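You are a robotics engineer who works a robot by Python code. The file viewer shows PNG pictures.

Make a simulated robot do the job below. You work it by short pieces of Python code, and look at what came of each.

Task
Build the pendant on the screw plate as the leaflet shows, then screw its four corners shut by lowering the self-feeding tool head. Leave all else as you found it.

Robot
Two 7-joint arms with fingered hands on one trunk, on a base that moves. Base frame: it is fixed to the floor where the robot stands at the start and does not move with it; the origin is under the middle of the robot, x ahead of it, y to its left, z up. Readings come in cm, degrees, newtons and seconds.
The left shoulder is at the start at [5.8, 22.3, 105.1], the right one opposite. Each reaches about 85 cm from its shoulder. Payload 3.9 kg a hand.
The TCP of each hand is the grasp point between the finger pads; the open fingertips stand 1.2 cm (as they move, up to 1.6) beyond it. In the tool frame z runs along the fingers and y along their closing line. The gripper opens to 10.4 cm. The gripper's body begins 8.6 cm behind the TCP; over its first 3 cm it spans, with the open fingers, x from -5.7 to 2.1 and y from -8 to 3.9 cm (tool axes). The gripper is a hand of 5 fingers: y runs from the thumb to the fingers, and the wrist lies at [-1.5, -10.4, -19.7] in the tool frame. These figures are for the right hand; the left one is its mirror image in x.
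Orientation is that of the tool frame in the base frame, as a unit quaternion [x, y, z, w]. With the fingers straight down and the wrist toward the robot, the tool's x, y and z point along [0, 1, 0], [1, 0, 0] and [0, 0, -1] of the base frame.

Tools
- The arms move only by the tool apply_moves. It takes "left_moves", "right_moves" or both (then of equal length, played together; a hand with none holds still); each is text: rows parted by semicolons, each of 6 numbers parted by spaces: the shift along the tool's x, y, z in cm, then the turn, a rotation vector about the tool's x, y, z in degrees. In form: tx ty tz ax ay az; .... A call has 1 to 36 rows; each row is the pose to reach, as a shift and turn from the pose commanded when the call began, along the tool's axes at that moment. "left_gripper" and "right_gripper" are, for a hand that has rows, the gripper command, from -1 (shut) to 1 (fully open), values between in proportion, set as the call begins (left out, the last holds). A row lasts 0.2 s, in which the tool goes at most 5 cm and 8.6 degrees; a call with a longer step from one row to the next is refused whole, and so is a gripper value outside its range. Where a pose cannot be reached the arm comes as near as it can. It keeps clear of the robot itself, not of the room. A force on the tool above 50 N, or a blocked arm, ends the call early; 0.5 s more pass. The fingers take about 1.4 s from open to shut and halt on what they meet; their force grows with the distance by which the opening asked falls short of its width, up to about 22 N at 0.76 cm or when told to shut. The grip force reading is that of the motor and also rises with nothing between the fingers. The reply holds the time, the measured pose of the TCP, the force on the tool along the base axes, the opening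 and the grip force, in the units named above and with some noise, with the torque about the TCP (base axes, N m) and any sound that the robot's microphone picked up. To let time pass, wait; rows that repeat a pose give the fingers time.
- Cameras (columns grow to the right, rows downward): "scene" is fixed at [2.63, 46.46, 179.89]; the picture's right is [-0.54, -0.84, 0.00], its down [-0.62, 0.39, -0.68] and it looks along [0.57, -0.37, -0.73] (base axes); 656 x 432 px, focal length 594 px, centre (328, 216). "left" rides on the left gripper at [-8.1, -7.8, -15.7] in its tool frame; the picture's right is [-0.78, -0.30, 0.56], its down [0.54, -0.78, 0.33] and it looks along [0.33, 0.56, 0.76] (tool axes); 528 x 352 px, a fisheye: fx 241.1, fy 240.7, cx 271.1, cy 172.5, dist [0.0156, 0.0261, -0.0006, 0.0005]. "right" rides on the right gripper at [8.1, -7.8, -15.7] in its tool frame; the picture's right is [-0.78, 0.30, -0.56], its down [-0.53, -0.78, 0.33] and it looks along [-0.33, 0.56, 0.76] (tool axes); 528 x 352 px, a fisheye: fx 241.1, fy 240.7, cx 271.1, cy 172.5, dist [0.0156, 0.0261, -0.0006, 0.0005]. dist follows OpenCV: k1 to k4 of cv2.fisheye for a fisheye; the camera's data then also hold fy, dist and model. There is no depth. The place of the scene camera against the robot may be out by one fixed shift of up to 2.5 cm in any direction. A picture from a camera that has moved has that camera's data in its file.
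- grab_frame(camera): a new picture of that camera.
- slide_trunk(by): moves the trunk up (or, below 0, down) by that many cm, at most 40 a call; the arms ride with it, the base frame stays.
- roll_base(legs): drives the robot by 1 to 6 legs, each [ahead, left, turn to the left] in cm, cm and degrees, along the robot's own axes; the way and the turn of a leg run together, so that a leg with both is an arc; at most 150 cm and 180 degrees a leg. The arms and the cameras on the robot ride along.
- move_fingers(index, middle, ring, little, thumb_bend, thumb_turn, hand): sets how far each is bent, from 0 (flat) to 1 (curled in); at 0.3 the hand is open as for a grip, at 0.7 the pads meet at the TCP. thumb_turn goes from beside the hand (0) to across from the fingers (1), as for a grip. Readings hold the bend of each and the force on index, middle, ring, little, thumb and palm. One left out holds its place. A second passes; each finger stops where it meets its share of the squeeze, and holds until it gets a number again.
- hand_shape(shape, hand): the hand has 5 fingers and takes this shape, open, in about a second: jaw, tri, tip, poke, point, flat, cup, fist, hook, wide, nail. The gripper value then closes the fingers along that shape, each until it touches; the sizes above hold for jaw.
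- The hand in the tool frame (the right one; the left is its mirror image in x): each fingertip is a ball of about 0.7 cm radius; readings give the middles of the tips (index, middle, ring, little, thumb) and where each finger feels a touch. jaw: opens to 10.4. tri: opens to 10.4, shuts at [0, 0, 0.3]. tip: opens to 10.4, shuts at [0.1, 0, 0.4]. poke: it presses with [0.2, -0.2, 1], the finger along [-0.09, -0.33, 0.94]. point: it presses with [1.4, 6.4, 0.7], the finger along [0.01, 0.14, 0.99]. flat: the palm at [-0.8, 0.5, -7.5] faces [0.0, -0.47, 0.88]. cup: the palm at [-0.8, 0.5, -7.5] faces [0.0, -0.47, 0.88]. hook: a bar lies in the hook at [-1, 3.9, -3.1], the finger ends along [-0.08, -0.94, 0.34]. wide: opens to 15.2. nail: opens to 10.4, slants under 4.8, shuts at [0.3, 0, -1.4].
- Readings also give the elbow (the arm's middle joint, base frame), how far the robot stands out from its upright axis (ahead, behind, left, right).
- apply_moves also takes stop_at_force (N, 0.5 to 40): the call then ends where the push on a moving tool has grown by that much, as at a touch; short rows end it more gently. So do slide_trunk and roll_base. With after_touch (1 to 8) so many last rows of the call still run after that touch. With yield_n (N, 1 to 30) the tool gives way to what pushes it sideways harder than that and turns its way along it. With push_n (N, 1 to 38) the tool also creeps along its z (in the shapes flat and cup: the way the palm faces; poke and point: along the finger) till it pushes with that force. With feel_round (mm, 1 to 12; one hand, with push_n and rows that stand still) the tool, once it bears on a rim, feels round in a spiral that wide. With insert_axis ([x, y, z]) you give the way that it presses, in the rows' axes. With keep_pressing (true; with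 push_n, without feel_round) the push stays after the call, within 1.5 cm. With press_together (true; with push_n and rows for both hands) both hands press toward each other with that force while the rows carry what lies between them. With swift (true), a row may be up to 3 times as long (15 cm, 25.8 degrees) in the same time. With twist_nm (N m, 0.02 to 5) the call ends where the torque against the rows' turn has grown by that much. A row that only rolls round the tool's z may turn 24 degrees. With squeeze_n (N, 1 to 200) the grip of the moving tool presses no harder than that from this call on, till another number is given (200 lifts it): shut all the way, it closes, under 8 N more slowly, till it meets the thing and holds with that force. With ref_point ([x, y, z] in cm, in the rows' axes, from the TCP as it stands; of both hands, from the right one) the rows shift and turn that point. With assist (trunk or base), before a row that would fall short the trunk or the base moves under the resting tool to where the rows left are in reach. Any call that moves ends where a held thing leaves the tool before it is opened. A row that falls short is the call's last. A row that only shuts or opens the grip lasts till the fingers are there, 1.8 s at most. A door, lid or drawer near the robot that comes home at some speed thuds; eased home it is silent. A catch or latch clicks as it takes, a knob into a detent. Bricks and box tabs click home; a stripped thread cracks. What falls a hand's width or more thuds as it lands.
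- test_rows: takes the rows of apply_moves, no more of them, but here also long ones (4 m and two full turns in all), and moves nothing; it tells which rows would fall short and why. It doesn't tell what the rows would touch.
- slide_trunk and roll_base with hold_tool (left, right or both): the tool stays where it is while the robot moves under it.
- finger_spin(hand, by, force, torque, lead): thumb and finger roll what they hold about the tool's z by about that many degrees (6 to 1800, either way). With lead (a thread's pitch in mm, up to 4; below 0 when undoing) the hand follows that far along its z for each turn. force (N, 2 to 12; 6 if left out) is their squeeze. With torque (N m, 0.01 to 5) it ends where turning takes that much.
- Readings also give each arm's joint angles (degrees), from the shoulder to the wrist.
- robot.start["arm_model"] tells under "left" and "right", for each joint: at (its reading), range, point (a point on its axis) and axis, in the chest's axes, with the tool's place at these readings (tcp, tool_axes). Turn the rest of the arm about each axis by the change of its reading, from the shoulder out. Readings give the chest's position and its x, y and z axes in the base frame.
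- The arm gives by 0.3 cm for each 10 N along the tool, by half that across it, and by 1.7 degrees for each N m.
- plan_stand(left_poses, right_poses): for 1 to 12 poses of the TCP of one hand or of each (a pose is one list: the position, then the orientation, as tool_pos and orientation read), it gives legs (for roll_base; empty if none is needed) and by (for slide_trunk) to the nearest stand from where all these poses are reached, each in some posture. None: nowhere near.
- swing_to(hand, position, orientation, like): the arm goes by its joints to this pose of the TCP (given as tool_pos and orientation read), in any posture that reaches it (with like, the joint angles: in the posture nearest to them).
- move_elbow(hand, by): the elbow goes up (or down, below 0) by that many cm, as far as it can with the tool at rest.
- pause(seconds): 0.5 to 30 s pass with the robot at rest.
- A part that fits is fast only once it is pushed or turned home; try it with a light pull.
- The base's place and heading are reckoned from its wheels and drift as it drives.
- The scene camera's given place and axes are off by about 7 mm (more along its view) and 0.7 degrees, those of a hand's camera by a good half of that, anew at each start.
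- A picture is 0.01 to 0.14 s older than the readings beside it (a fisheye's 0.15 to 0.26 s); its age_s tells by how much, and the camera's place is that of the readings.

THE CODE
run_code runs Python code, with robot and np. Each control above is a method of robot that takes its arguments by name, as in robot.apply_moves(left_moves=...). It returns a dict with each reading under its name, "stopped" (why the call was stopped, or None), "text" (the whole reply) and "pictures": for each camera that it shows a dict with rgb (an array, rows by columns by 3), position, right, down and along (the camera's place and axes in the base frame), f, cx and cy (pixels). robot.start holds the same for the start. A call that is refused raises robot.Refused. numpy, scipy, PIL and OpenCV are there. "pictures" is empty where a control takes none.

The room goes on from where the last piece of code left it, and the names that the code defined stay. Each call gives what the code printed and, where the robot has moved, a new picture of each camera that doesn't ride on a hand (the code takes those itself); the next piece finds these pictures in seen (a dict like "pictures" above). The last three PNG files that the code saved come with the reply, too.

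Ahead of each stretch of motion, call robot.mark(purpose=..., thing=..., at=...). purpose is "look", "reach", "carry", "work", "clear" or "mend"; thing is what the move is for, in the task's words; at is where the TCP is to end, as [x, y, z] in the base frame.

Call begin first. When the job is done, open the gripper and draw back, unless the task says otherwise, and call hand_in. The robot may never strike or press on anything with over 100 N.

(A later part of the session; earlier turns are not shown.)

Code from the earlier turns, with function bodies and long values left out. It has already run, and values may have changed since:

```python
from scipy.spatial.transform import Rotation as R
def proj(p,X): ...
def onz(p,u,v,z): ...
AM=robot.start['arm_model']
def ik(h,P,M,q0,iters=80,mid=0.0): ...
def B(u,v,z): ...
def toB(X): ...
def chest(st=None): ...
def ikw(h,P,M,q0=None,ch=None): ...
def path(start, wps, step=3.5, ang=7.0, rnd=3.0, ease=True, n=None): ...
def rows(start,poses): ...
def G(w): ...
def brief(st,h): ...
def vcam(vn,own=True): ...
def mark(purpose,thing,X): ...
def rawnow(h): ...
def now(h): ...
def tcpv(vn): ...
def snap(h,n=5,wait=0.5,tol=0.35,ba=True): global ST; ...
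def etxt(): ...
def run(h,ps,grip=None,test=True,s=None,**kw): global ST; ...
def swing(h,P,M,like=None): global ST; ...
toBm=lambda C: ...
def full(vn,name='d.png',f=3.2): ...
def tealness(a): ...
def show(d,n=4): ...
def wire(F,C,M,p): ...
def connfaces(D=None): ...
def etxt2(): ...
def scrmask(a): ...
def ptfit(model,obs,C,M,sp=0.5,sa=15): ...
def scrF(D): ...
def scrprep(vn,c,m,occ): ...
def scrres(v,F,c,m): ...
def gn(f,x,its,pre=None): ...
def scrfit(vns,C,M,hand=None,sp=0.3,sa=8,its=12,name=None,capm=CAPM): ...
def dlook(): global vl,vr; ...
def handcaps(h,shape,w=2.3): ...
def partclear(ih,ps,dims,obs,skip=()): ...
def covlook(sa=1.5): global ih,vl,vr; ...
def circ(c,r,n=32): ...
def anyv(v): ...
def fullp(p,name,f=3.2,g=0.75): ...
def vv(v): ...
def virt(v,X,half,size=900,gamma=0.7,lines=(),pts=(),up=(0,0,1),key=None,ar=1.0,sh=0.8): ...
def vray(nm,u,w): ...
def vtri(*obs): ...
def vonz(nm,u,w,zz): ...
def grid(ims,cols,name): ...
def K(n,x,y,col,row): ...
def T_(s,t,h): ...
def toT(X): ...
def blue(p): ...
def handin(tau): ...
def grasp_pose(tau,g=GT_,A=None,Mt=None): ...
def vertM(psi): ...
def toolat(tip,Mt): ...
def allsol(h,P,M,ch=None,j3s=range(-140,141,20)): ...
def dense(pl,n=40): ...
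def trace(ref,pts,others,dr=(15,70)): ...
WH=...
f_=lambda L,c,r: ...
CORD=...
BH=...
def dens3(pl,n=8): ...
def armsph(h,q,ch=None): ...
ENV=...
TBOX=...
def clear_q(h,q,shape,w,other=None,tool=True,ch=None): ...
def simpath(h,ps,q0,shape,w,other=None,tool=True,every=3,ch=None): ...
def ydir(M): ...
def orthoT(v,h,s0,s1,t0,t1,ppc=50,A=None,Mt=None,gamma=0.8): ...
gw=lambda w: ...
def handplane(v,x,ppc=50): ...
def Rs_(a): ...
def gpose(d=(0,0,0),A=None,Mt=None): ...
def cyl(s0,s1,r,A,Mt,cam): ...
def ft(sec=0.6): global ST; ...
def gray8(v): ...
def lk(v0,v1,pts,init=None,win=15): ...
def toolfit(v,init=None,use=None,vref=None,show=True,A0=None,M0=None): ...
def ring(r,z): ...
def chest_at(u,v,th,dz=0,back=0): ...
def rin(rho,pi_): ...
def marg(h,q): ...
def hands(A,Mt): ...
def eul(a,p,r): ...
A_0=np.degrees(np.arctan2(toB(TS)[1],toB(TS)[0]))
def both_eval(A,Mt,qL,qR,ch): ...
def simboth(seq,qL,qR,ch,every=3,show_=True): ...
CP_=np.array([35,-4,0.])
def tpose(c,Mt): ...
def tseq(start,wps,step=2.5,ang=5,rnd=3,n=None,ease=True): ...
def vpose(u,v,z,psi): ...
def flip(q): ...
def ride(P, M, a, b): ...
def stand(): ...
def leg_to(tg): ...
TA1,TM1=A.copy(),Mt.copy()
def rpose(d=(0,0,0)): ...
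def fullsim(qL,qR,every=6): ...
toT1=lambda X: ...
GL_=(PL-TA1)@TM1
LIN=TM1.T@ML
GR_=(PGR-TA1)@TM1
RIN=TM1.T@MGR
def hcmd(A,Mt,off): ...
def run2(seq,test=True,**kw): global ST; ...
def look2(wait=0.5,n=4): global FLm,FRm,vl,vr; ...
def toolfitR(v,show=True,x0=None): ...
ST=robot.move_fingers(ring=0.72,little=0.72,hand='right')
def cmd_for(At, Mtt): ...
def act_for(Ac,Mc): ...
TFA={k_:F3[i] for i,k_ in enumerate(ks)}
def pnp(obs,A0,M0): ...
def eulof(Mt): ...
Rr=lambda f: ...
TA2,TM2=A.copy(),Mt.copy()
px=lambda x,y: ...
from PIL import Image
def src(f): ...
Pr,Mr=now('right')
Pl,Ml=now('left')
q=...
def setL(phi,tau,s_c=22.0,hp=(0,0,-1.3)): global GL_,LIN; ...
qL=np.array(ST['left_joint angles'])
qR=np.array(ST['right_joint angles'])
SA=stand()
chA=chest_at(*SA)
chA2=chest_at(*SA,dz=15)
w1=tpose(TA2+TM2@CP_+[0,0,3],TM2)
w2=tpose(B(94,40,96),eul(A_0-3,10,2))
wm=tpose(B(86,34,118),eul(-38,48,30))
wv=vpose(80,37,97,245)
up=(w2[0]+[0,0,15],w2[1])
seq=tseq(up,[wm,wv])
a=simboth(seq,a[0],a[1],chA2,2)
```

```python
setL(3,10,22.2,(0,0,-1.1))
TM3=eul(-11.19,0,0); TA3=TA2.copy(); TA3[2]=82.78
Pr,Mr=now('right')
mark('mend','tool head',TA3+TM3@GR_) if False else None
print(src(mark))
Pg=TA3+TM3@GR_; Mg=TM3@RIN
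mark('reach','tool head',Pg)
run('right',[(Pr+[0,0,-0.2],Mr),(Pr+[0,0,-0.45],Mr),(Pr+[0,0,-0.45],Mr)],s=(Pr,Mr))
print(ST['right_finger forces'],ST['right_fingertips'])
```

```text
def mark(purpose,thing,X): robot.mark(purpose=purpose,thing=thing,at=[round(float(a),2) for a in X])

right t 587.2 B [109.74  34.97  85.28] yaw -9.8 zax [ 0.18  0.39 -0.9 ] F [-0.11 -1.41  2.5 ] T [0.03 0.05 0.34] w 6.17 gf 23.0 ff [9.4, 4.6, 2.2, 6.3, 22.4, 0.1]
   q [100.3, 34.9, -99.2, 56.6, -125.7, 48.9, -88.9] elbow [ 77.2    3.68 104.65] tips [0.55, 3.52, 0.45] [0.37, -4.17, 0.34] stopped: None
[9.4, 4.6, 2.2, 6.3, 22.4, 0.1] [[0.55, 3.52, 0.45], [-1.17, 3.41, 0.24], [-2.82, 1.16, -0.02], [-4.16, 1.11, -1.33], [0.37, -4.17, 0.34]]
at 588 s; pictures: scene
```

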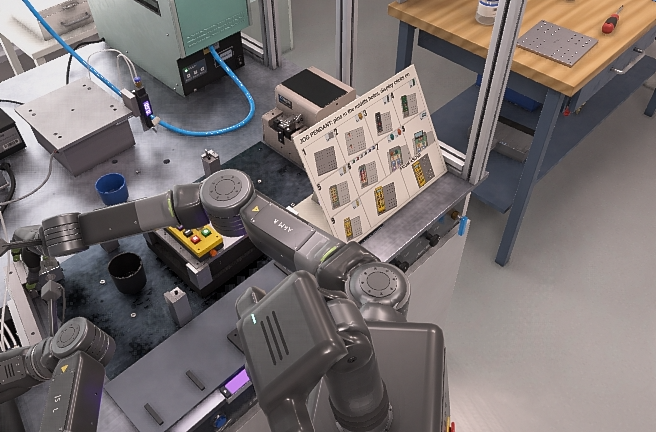

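```python
def both(psl,psr,sl,sr,test=True,**kw):
    global ST
    rl=rows(sl,psl); rr=rows(sr,psr)
    if test:
        t=robot.test_rows(left_moves=rl,right_moves=rr)['text']
        if not t.startswith('every'): print(t); raise RuntimeError('out of reach')
    ST=robot.apply_moves(left_moves=rl,right_moves=rr,**kw)
    for h in ('left','right'): brief(ST,h)
    etxt(); return ST
sr=(Pr+[0,0,-0.45],Mr); sl=now('left')
PLp=TA3+TM3@(GL_+[-0.3,0,3.0]); MLp=TM3@LIN
PRp=TA3+TM3@(GR_+[0,-0.25,0.9])
n=8
psl=path(sl,[(PLp,MLp)],n=n); psr=[sr,sr]+path(sr,[(PRp,Mg)],n=n-2)
both(psl,psr,sl,sr,left_gripper=gw(6.2),right_gripper=G(8.2))
CL=(PLp,MLp); CR=(PRp,Mg)
vl=snap('left',n=3,wait=0.5,ba=False); vr=snap('right',n=3,wait=0,ba=False)
full(vl,'a.png'); full(vr,'b.png'); print(ST['left_fingertips'],ST['right_fingertips'],ST['right_shape'])
```

```text
left t 591.1 B [87.44 50.82 84.75] yaw 78.9 zax [ 0.18  0.01 -0.98] F [ 0.09 -0.53 -0.2 ] T [ 0.01 -0.01 -0.02] w 6.01 gf 0.0 ff [0.1, 0.0, 0.0, 0.0, 0.1, 0.0]
   q [95.5, -15.6, -82.6, 36.4, 40.0, -86.7, 99.5] elbow [ 50.5   47.53 102.87] tips [-0.57, 3.86, 0.43] [-0.06, -3.93, 0.22] stopped: None
right t 591.1 B [109.55  35.16  83.19] yaw -11.6 zax [ 0.15  0.23 -0.96] F [0.91 0.41 0.1 ] T [-0.01  0.02  0.01] w 7.89 gf 0.0 ff [0.1, 0.0, 0.0, 0.1, 0.1, 0.1]
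   q [100.2, 27.6, -101.0, 47.7, -122.8, 56.2, -94.5] elbow [ 76.66   7.96 105.09] tips [0.61, 4.81, 0.41] [-0.02, -4.89, 0.3] stopped: None
L245 landmarks 0 TCP [87.39 50.72 84.65] yaw 78.82 zax [0.1821, 0.0116] VD None F [ 0.07  0.29 -0.1 ] w 6.01
R246 landmarks 0 TCP [109.65  35.11  83.21] yaw -11.51 zax [0.1504, 0.2315] VD None F [0.47 0.71 0.1 ] w 7.89
[[-0.57, 3.86, 0.43], [1.13, 3.81, 0.38], [2.82, 3.77, 0.0], [4.32, 3.98, -1.16], [-0.06, -3.93, 0.22]] [[0.61, 4.81, 0.41], [-1.12, 4.82, 0.24], [-2.86, 4.75, -0.01], [-4.29, 4.86, -1.5], [-0.02, -4.89, 0.3]] jaw
at 592 s; pictures: scene, a.png, b.png
```

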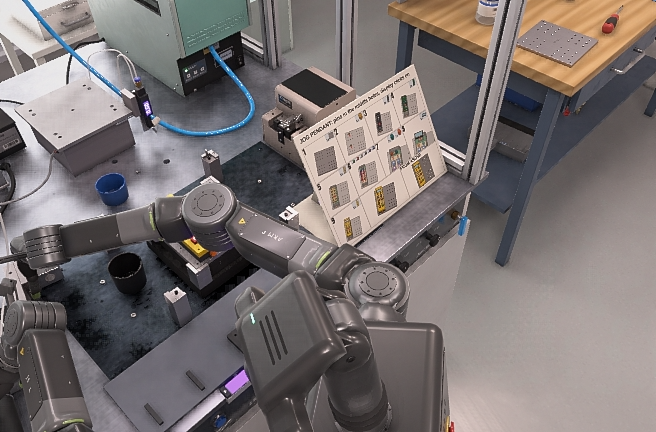

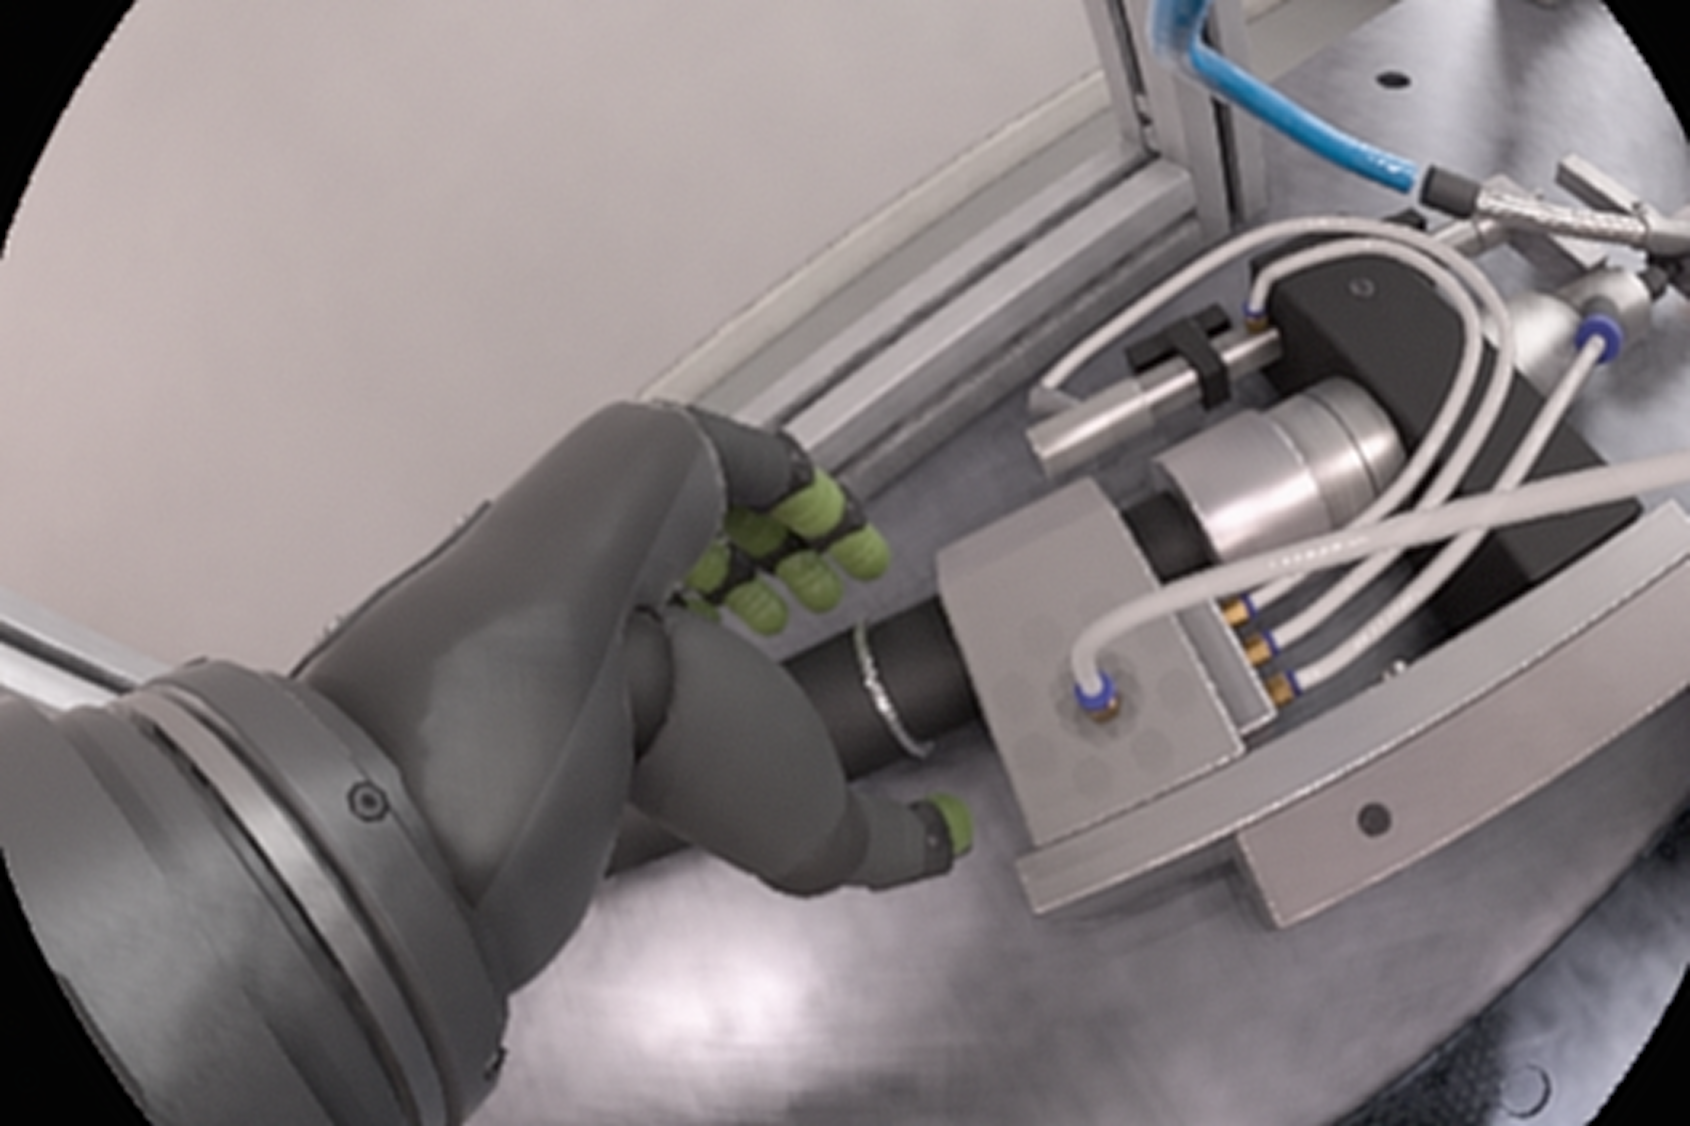

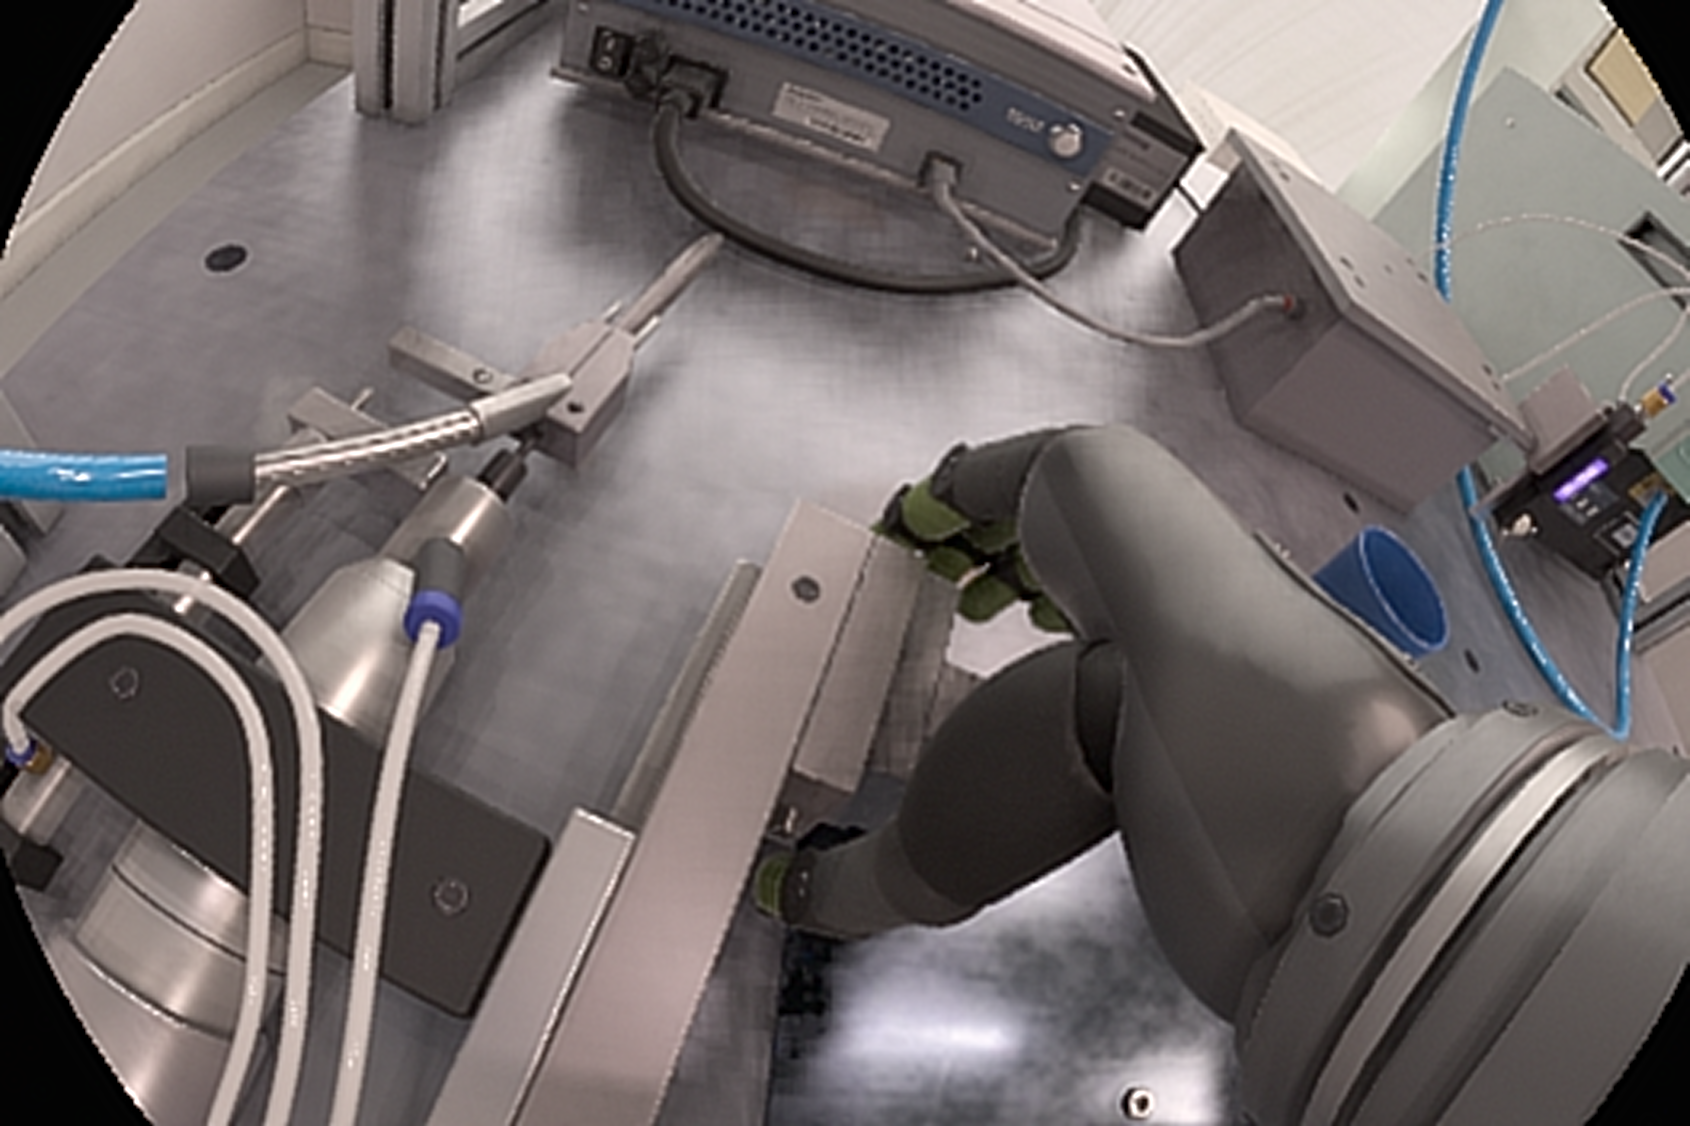

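```python
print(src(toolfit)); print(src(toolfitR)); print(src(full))
from PIL import ImageDraw
def ov(v,A,Mt,name):
    full(v,name); im=Image.open(name).convert('RGB'); d=ImageDraw.Draw(im)
    for k_,f_ in TFA.items():
        p=(proj(vv(v),A+Mt@f_)+.5)*3.2-.5
        d.ellipse([p[0]-4,p[1]-4,p[0]+4,p[1]+4],outline=(255,0,0)); d.text((p[0]+6,p[1]-6),k_,fill=(255,255,0))
    im.save(name)
ov(vl,TA3,TM3,'a.png'); ov(vr,TA3,TM3,'b.png')
print({k:np.round(v,2).tolist() for k,v in TFA.items()})
```

```text
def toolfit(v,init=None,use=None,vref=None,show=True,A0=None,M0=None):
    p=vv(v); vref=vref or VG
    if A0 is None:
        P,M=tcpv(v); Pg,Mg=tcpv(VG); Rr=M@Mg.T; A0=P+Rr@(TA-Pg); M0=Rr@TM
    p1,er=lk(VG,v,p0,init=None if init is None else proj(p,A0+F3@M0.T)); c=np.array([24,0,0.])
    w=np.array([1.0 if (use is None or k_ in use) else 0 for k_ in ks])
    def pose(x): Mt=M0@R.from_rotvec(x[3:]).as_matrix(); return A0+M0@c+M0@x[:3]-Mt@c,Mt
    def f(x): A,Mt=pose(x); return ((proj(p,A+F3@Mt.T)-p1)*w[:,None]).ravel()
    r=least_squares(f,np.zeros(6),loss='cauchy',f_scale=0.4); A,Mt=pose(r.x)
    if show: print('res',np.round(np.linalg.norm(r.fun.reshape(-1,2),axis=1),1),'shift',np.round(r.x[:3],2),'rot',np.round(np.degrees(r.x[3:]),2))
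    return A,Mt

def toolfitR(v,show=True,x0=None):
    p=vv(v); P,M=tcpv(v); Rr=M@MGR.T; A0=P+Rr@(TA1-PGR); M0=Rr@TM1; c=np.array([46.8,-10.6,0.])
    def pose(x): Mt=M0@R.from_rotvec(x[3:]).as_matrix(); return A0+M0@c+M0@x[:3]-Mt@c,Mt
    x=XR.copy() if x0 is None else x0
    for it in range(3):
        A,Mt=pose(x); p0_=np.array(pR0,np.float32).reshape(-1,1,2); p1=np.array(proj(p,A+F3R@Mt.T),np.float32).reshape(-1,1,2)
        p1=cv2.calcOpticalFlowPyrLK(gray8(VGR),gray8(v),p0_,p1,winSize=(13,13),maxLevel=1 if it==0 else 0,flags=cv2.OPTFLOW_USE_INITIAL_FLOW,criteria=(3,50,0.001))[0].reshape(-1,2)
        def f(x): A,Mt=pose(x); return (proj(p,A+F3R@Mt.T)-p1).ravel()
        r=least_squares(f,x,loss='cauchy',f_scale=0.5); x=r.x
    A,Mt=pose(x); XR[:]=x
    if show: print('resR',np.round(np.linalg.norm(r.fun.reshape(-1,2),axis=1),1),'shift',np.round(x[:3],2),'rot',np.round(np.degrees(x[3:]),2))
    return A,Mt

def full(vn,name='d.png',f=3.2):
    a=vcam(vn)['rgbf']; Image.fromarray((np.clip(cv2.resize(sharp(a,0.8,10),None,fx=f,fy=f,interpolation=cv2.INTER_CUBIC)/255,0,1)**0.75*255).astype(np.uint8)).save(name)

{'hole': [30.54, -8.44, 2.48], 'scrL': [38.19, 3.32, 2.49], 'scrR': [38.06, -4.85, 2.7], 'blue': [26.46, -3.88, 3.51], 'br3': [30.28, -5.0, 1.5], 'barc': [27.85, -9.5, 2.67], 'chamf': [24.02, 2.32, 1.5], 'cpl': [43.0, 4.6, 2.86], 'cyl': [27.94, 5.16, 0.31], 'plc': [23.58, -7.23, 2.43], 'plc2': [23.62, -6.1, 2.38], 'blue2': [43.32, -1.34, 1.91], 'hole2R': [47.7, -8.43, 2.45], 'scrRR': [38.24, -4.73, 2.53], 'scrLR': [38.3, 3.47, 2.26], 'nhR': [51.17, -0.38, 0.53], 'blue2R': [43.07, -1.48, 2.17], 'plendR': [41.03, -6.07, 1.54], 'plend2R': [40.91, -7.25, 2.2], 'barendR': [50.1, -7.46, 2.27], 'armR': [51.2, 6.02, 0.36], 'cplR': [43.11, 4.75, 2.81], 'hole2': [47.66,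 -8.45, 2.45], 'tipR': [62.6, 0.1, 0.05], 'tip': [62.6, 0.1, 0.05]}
at 592 s; pictures: a.png, b.png
```

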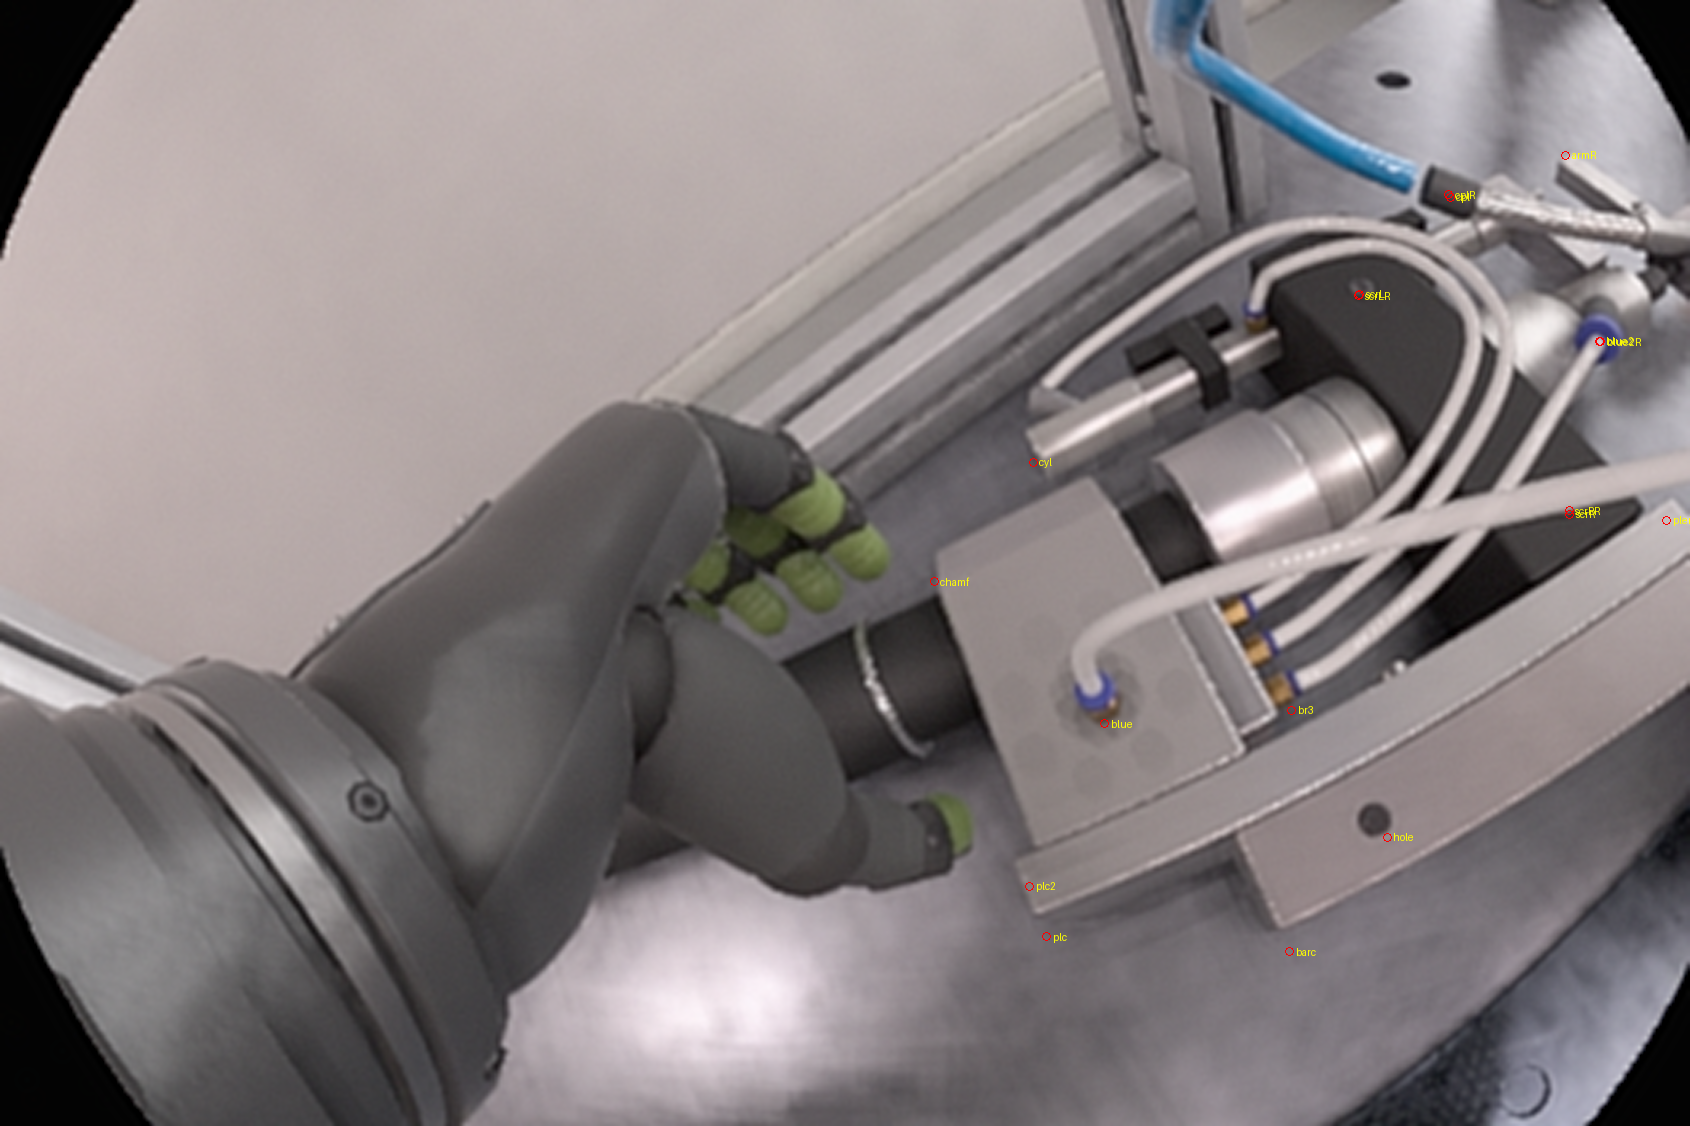

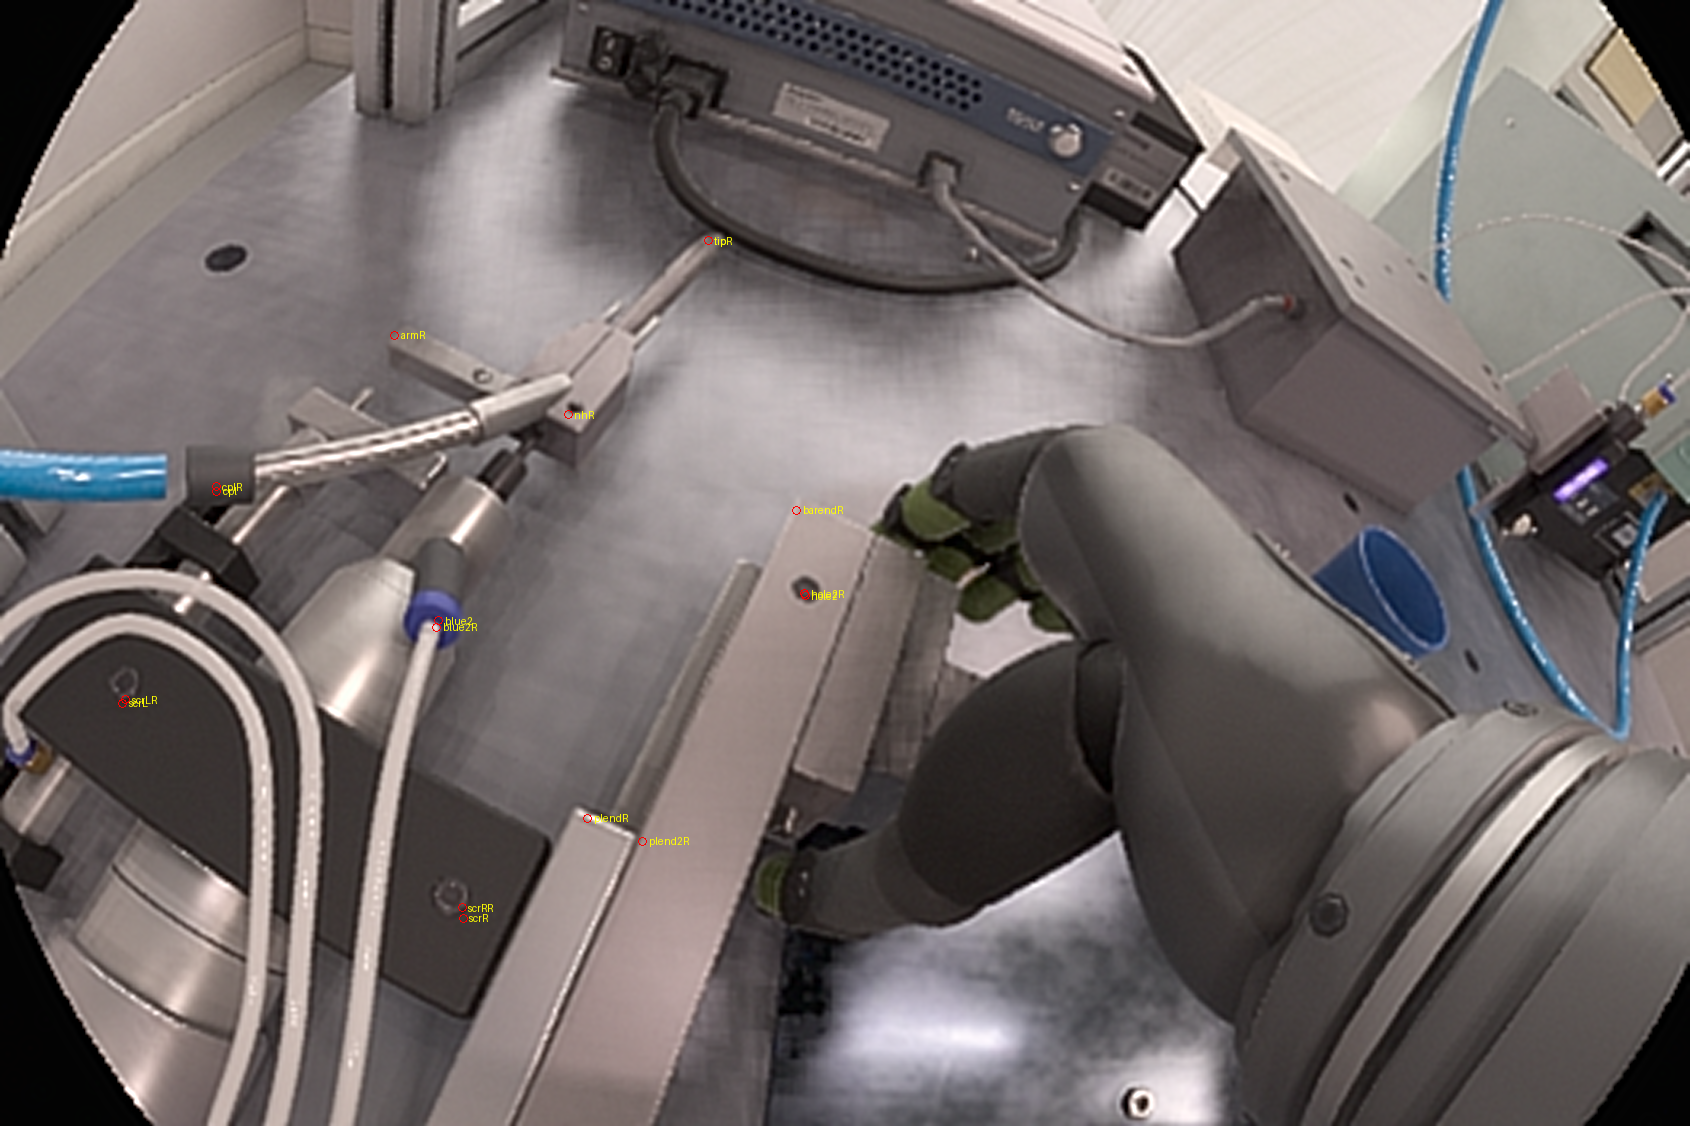

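```python
oL=dict(hole=(1374,819),scrL=(1361,288),blue=(1095,692),barc=(1277,926),plc=(1036,912),plc2=(1018,863),blue2=(1600,338),cpl=(1449,191),cyl=(1040,450))
oR=dict(hole2R=(806,589),scrRR=(450,895),scrLR=(125,682),nhR=(575,408),blue2R=(433,617),barendR=(800,499),tipR=(718,237),cplR=(219,474),plend2R=(632,834))
for ob in ({vl:oL},{vr:oR},{vl:oL,vr:oR}):
    A_,M_=pnp(ob,TA3,TM3); print(toB(A_),eulof(M_),'neck',np.round((A_+M_@[22.2,0,0]-TA3)@TM3,2),'GR',np.round((A_+M_@GR_-TA3)@TM3,2))
Al,Ml_=pnp({vl:oL},TA3,TM3); Ar,Mr_=pnp({vr:oR},TA3,TM3); TA4,TM4=A_,M_
for h,v,(A_,M_) in (('left',vl,(Al,Ml_)),('right',vr,(Ar,Mr_))):
    P,M=tcpv(v); print(h,np.round((P-A_)@M_,2),np.round((P+np.array(ST[h+'_fingertips'])@M.T-A_)@M_,2).tolist())
```

```text
res [0.7 0.4 2.1 1.1 0.8 1.1 0.8 1.3 1.1]
[66.3  55.92 82.63] [-12.55  -0.22  -1.13] neck [22.36  0.59 -0.07] GR [ 46.6  -10.61  -0.02]
res [0.5 0.4 0.2 0.5 0.4 1.4 0.4 0.2 0.5]
[66.35 55.93 82.5 ] [-12.52  -0.49  -0.97] neck [22.41  0.62 -0.1 ] GR [ 46.66 -10.57   0.04]
res [1.1 0.7 1.8 0.7 1.  1.5 1.6 0.9 0.9 0.6 0.7 0.6 0.4 0.1 1.3 0.4 0.5 0.4]
[66.33 55.91 82.46] [-12.51  -0.53  -1.24] neck [22.39  0.6  -0.12] GR [ 46.64 -10.59   0.09]
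res [0.7 0.4 2.1 1.1 0.8 1.1 0.8 1.3 1.1]
res [0.5 0.4 0.2 0.5 0.4 1.4 0.4 0.2 0.5]
left [21.73 -0.53  1.93] [[22.27, 3.36, 1.86], [20.59, 3.28, 1.61], [18.86, 3.2, 1.69], [17.18, 3.31, 2.59], [21.92, -4.44, 1.46]]
right [ 46.79 -10.94   0.13] [[51.59, -10.17, 0.37], [51.66, -11.88, 0.06], [51.64, -13.62, -0.18], [51.68, -15.4, 0.87], [41.95, -10.96, -0.63]]
at 592 s; pictures: none, as the robot has not moved
```

```python
TM4=eul(-12.52,0,0); TA4=B(66.33,55.92,82.68)
PL1=TA4+TM4@np.array([22.25,0.05,-0.6]); ML1=TM4@LIN
PL2=TA4+TM4@np.array([22.3,0.05,-1.5])
Pm,Mm=tcpv(vr); dR_=Mr_@(np.array([46.8,-10.7,0.13])-(Pm-Ar)@Mr_)
PR1=CR[0]+dR_; MR1=TM4@RIN
mark('reach','tool head',PL2)
psl=path(CL,[(CL[0]+TM4@[0.2,0.55,-0.8],ML1),(PL1,ML1)],n=4,rnd=0.5)+[(PL1+(PL2-PL1)*f,ML1) for f in (.25,.5,.75,1)]
psr=path(CR,[(PR1,MR1)],n=4)+[(PR1,MR1)]*4
both(psl,psr,CL,CR,stop_at_force=3)
print(ST['left_finger forces'],ST['left_touch'])
```

```text
left t 594.4 B [87.91 51.38 81.41] yaw 77.9 zax [ 0.18  0.01 -0.98] F [ 0.32 -0.38  2.  ] T [-0.02 -0.01  0.01] w 6.03 gf 0.1 ff [0.0, 0.0, 0.0, 0.0, 1.1, 0.0]
   q [92.5, -17.0, -83.1, 32.0, 38.3, -82.0, 98.1] elbow [ 50.44  46.6  101.33] tips [-0.57, 3.86, 0.43] [-0.12, -3.92, 0.23] stopped: stopped in row 8 (left hand): the force on the tool changed by as much as was asked; the commanded pose now lies on the row's line, as far along as the tool got
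right t 594.4 B [109.57  35.41  83.03] yaw -12.5 zax [ 0.16  0.22 -0.96] F [ 0.17 -0.14 -0.2 ] T [-0.03 -0.02  0.01] w 7.89 gf 0.0 ff [0.0, 0.0, 0.1, 0.0, 0.0, 0.0]
   q [100.1, 26.4, -101.2, 46.4, -123.1, 56.9, -93.7] elbow [ 76.46   8.64 104.96] tips [0.61, 4.81, 0.41] [-0.02, -4.89, 0.3] stopped: stopped in row 8 (left hand): the force on the tool changed by as much as was asked; the commanded pose now lies on the row's line, as far along as the tool got
["stopped in row 8 (left hand): the force on the tool changed by as much as was asked; the commanded pose now lies on the row's line, as far along as the tool got"]
[0.0, 0.0, 0.0, 0.0, 1.1, 0.0] [None, None, None, None, [0.51, -4.18, 1.09]]
at 594 s; pictures: scene
```

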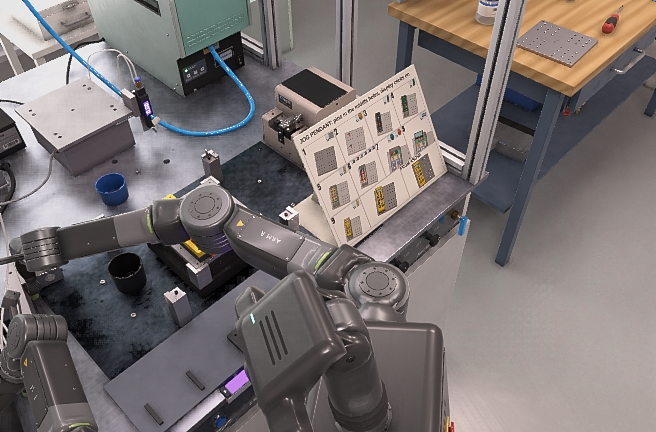

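```python
CL=now('left'); CR=(PR1,MR1)
mark('work','tool head',PR1+[0,0,-0.4])
cl=(CL[0]+[0,0,0.04],CL[1])
both([cl]*2,[CR]*2,CL,CR,left_gripper=-1,right_gripper=-1,squeeze_n=5); CL=cl
print(ST['left_touch'],ST['right_touch'])
ST=robot.pause(seconds=0.5); brief(ST,'left'); brief(ST,'right'); print(ST['left_fingertips'],ST['right_fingertips'])
```

```text
left t 597.4 B [87.91 51.39 81.41] yaw 77.7 zax [ 0.18  0.01 -0.98] F [2.12 0.75 0.6 ] T [-0.03 -0.06 -0.03] w 2.6 gf 5.1 ff [2.2, 1.6, 1.2, 0.3, 3.6, 0.0]
   q [92.5, -16.8, -83.1, 32.5, 38.2, -82.2, 98.2] elbow [ 50.37  46.32 101.46] tips [-0.61, 2.09, 0.35] [0.0, -1.72, 0.36] stopped: None
right t 597.4 B [109.59  35.41  83.04] yaw -12.6 zax [ 0.15  0.22 -0.96] F [-0.99 -0.29 -1.  ] T [ 0.05  0.03 -0.02] w 6.16 gf 4.3 ff [3.3, 1.6, 0.1, 0.1, 5.2, 0.0]
   q [100.1, 26.5, -101.2, 46.6, -123.0, 57.0, -93.7] elbow [ 76.63   8.65 104.8 ] tips [0.63, 3.92, 0.39] [0.02, -3.88, 0.3] stopped: None
[[-0.77, 1.84, -0.13], [0.97, 1.58, -0.02], [2.66, 1.66, -0.4], None, [-0.09, -1.4, -0.41]] [[0.58, 3.44, 0.3], [-1.11, 3.31, 0.37], None, None, [-0.02, -3.44, 0.3]]
left t 597.9 B [87.91 51.39 81.41] yaw 77.7 zax [ 0.18  0.01 -0.98] F [ 0.19  1.29 -0.5 ] T [-0.04 -0.02 -0.04] w 2.58 gf 4.7 ff [2.2, 1.7, 1.3, 0.3, 3.6, 0.0]
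   q [92.5, -16.7, -83.1, 32.6, 38.2, -82.3, 98.3] elbow [ 50.37  46.32 101.46] tips [-0.61, 2.09, 0.35] [0.0, -1.72, 0.36] stopped: None
right t 597.9 B [109.59  35.41  83.05] yaw -12.6 zax [ 0.15  0.22 -0.96] F [ 0.19  0.37 -0.1 ] T [-0.02  0.02 -0.04] w 6.16 gf 4.9 ff [3.1, 1.7, 0.0, 0.0, 5.2, 0.1]
   q [100.2, 26.6, -101.2, 46.7, -123.0, 57.0, -93.7] elbow [ 76.5    8.46 104.73] tips [0.63, 3.92, 0.39] [0.02, -3.88, 0.3] stopped: None
[[-0.61, 2.09, 0.35], [1.12, 1.91, 0.47], [2.86, 2.09, 0.03], [4.31, 2.76, -1.11], [0.0, -1.72, 0.36]] [[0.63, 3.92, 0.39], [-1.1, 3.87, 0.26], [-2.84, 3.28, 0.01], [-4.2, 3.43, -1.25], [0.02, -3.88, 0.3]]
at 598 s; pictures: scene
```

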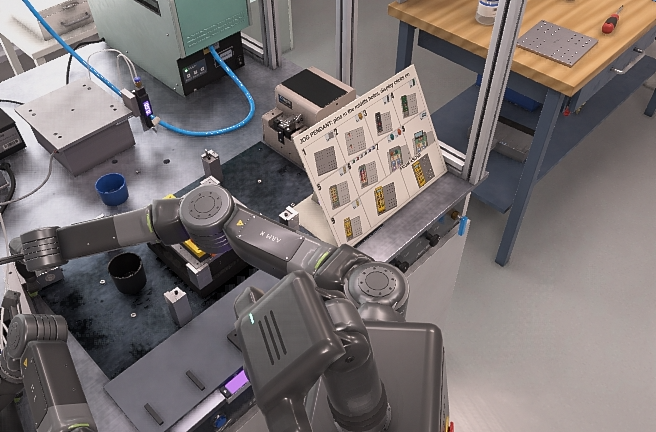

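```python
ps=[(CR[0]+[0,0,-d],CR[1]) for d in (0.25,0.5,0.7,0.9)]
run('right',ps,s=CR); CR=ps[-1]
print(ST['right_finger forces'],ST['right_fingertips'],ST['right_touch'])
```

```text
right t 598.9 B [109.62  35.48  82.81] yaw -12.5 zax [ 0.16  0.23 -0.96] F [-0.34  1.2   4.4 ] T [ 0.01 -0.   -0.02] w 6.17 gf 4.9 ff [3.6, 1.7, 0.0, 0.0, 5.7, 0.0]
   q [99.6, 26.5, -101.3, 46.4, -123.4, 56.4, -93.2] elbow [ 76.24   8.73 104.52] tips [0.63, 3.92, 0.39] [0.02, -3.88, 0.3] stopped: None
[3.6, 1.7, 0.0, 0.0, 5.7, 0.0] [[0.63, 3.92, 0.39], [-1.1, 3.87, 0.26], [-2.84, 3.28, 0.01], [-4.2, 3.43, -1.25], [0.02, -3.88, 0.3]] [[0.61, 3.45, 0.31], [-1.17, 3.29, 0.34], None, None, [0.01, -3.37, 0.36]]
at 599 s; pictures: scene
```

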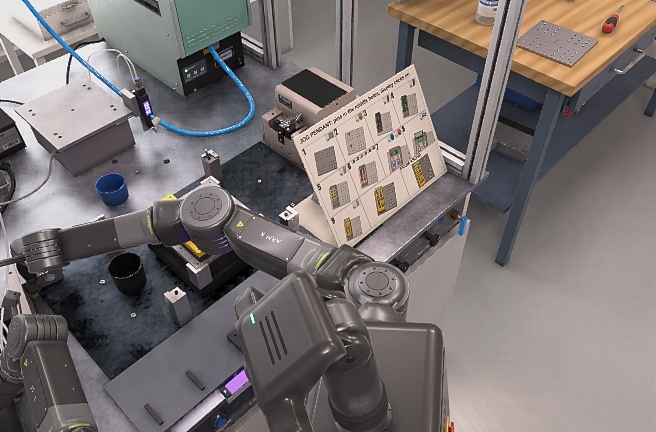

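```python
ST=robot.pause(seconds=1.0); brief(ST,'right'); print(toB(ST['right_mean force']),ST['right_fingertips'],ST['right_touch'], toB(CR[0]))
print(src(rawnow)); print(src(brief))
```

```text
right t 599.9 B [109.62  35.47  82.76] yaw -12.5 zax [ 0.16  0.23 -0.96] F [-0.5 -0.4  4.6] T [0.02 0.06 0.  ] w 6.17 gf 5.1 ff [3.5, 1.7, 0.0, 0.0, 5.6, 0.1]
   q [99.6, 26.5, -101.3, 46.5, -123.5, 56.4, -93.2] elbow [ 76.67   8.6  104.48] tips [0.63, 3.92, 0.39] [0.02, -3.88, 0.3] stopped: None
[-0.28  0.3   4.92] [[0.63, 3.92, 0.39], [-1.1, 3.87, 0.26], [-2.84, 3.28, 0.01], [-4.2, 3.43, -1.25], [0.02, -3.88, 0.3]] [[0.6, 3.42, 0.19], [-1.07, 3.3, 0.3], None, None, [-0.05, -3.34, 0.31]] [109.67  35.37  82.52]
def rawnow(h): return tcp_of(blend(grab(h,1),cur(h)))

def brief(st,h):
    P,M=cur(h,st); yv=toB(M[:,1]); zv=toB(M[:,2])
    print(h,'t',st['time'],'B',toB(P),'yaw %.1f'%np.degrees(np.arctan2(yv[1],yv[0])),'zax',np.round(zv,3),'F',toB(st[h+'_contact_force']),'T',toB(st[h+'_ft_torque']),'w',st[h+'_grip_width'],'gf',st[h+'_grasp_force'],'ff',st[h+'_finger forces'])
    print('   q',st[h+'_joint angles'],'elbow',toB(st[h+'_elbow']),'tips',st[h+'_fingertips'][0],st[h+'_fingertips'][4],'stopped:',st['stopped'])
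at 600 s; pictures: scene
```

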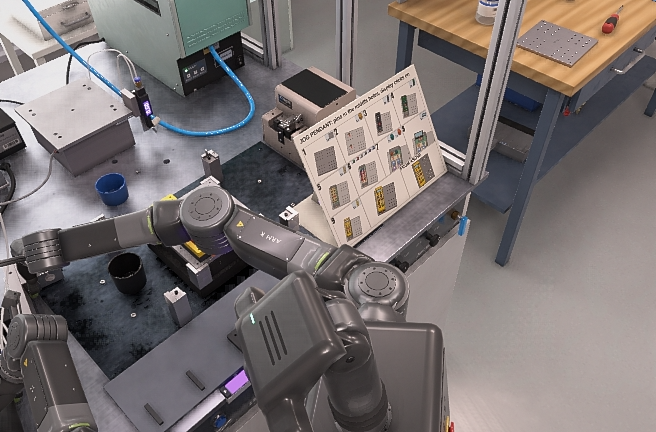

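```python
ps=[(CR[0]+[0,0,-d],CR[1]) for d in (0.15,0.35,0.35,0.35,0.35)]
run('right',ps,s=CR); CR=ps[-1]
print(ST.get('right_mean force'),ST['right_finger forces'],ST['right_fingertips'],ST['right_touch']); brief(ST,'left'); print(ST['chest position'])
```

```text
right t 600.9 B [109.52  35.53  82.23] yaw -12.4 zax [ 0.16  0.23 -0.96] F [-1.32  0.5   5.4 ] T [ 0.03  0.02 -0.04] w 6.17 gf 5.2 ff [3.4, 1.8, 0.0, 0.0, 5.8, 0.0]
   q [99.2, 26.4, -101.4, 46.2, -123.6, 56.0, -93.0] elbow [ 76.4    8.75 104.33] tips [0.63, 3.92, 0.39] [0.02, -3.88, 0.3] stopped: None
[-0.77, -0.01, 5.24] [3.4, 1.8, 0.0, 0.0, 5.8, 0.0] [[0.63, 3.92, 0.39], [-1.1, 3.87, 0.26], [-2.84, 3.28, 0.01], [-4.2, 3.43, -1.25], [0.02, -3.88, 0.3]] [[0.57, 3.25, 0.26], [-1.16, 3.28, 0.25], None, None, [0.01, -3.42, 0.23]]
left t 600.9 B [87.9  51.38 81.42] yaw 77.7 zax [ 0.18  0.01 -0.98] F [2.52 1.17 0.4 ] T [-0.03  0.02 -0.03] w 2.57 gf 4.7 ff [2.3, 2.0, 0.9, 0.2, 3.3, 0.0]
   q [92.4, -16.9, -83.1, 32.3, 38.2, -82.1, 98.2] elbow [ 50.81  46.5  101.43] tips [-0.66, 2.29, 0.42] [0.0, -1.72, 0.36] stopped: None
[24.23, 23.89, 105.54]
at 601 s; pictures: scene
```

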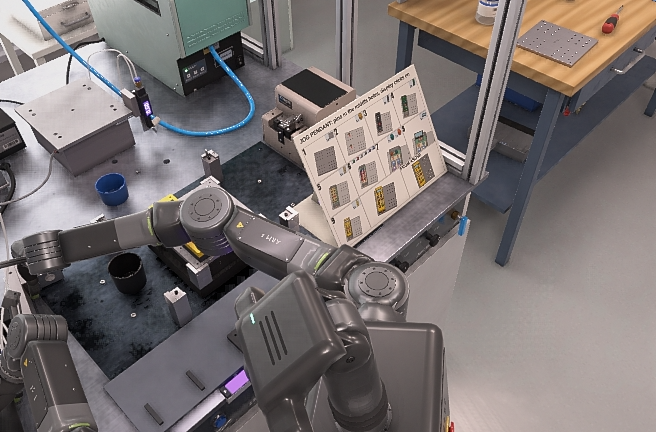

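```python
mark('work','tool head',CR[0]+[0,0,0.3])
cr=(CR[0]+[0,0,0.3],CR[1])
both([CL]*2,[cr]*2,CL,CR,left_gripper=-1,right_gripper=-1,squeeze_n=200); CR=cr
ST=robot.move_fingers(hand='right',ring=0.72,little=0.72)
brief(ST,'left'); brief(ST,'right'); print(ST['left_fingertips'],ST['left_touch']); print(ST['right_fingertips'],ST['right_touch'],ST['right_bend'])
for p_ in ((102.5,282.5),(133.5,315)): print(toB(onz(vcam('S0') if False else seen['scene'],p_,80.5)))
```

```text
left t 602.4 B [87.93 51.16 81.3 ] yaw 77.6 zax [ 0.18  0.01 -0.98] F [-0.87 -1.14 -3.1 ] T [ 0.03 -0.06 -0.1 ] w 2.36 gf 21.5 ff [9.5, 6.7, 2.4, 1.2, 19.9, 0.0]
   q [92.4, -16.8, -83.1, 32.4, 38.2, -82.1, 98.2] elbow [ 50.41  46.33 101.17] tips [-0.59, 2.02, 0.45] [0.0, -1.7, 0.17] stopped: None
right t 602.4 B [109.58  35.45  82.35] yaw -12.4 zax [ 0.15  0.23 -0.96] F [-2.78  0.42  2.6 ] T [-0.02  0.1   0.07] w 5.86 gf 22.8 ff [12.6, 6.2, 0.1, 0.0, 20.9, 0.0]
   q [99.4, 26.5, -101.3, 46.5, -123.4, 56.2, -93.2] elbow [ 76.49   8.44 104.42] tips [0.65, 3.8, 0.45] [-0.04, -3.78, 0.27] stopped: None
left t 603.5 B [88.08 51.29 81.13] yaw 77.6 zax [ 0.18  0.01 -0.98] F [ 0.06 -0.63 -4.8 ] T [-0.01 -0.08 -0.15] w 2.3 gf 21.8 ff [9.5, 7.4, 2.9, 1.9, 19.7, 0.0]
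   q [92.4, -16.5, -83.1, 32.9, 38.1, -82.2, 98.3] elbow [ 50.11  46.63 101.37] tips [-0.59, 2.02, 0.45] [0.0, -1.7, 0.17] stopped: None
right t 603.5 B [109.66  35.37  82.37] yaw -11.8 zax [ 0.15  0.23 -0.96] F [ 3.29 -0.43  4.4 ] T [0.04 0.12 0.48] w 6.16 gf 25.6 ff [9.7, 4.4, 4.3, 8.7, 24.4, 0.1]
   q [99.4, 26.8, -101.2, 46.5, -123.2, 55.8, -94.1] elbow [ 76.64   8.61 104.38] tips [0.51, 3.55, 0.36] [0.09, -4.02, 0.3] stopped: None
[[-0.59, 2.02, 0.45], [1.09, 1.79, 0.3], [2.66, 1.95, 0.05], [4.2, 2.59, -1.2], [0.0, -1.7, 0.17]] [[-0.69, 1.78, -0.03], [1.08, 1.56, 0.17], [2.7, 1.65, -0.38], [4.17, 2.26, -1.28], [-0.03, -1.37, -0.41]]
[[0.51, 3.55, 0.36], [-1.13, 3.55, 0.46], [-2.91, 1.36, 0.2], [-4.5, 1.45, -1.21], [0.09, -4.02, 0.3]] [[0.58, 3.21, 0.29], [-1.12, 3.06, 0.29], [-2.74, 0.93, 0.0], [-4.42, 1.04, -1.31], [0.11, -3.57, 0.25]] [0.48, 0.48, 0.64, 0.66, 0.5, 0.99]
Traceback (most recent call last):
  File "code322", line 6, in <module>
    for p_ in ((102.5,282.5),(133.5,315)): print(toB(onz(vcam('S0') if False else seen['scene'],p_,80.5)))
                                                     ~~~^^^^^^^^^^^^^^^^^^^^^^^^^^^^^^^^^^^^^^^^^^^^^^^^
TypeError: onz() missing 1 required positional argument: 'z'
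at 604 s; pictures: scene
```

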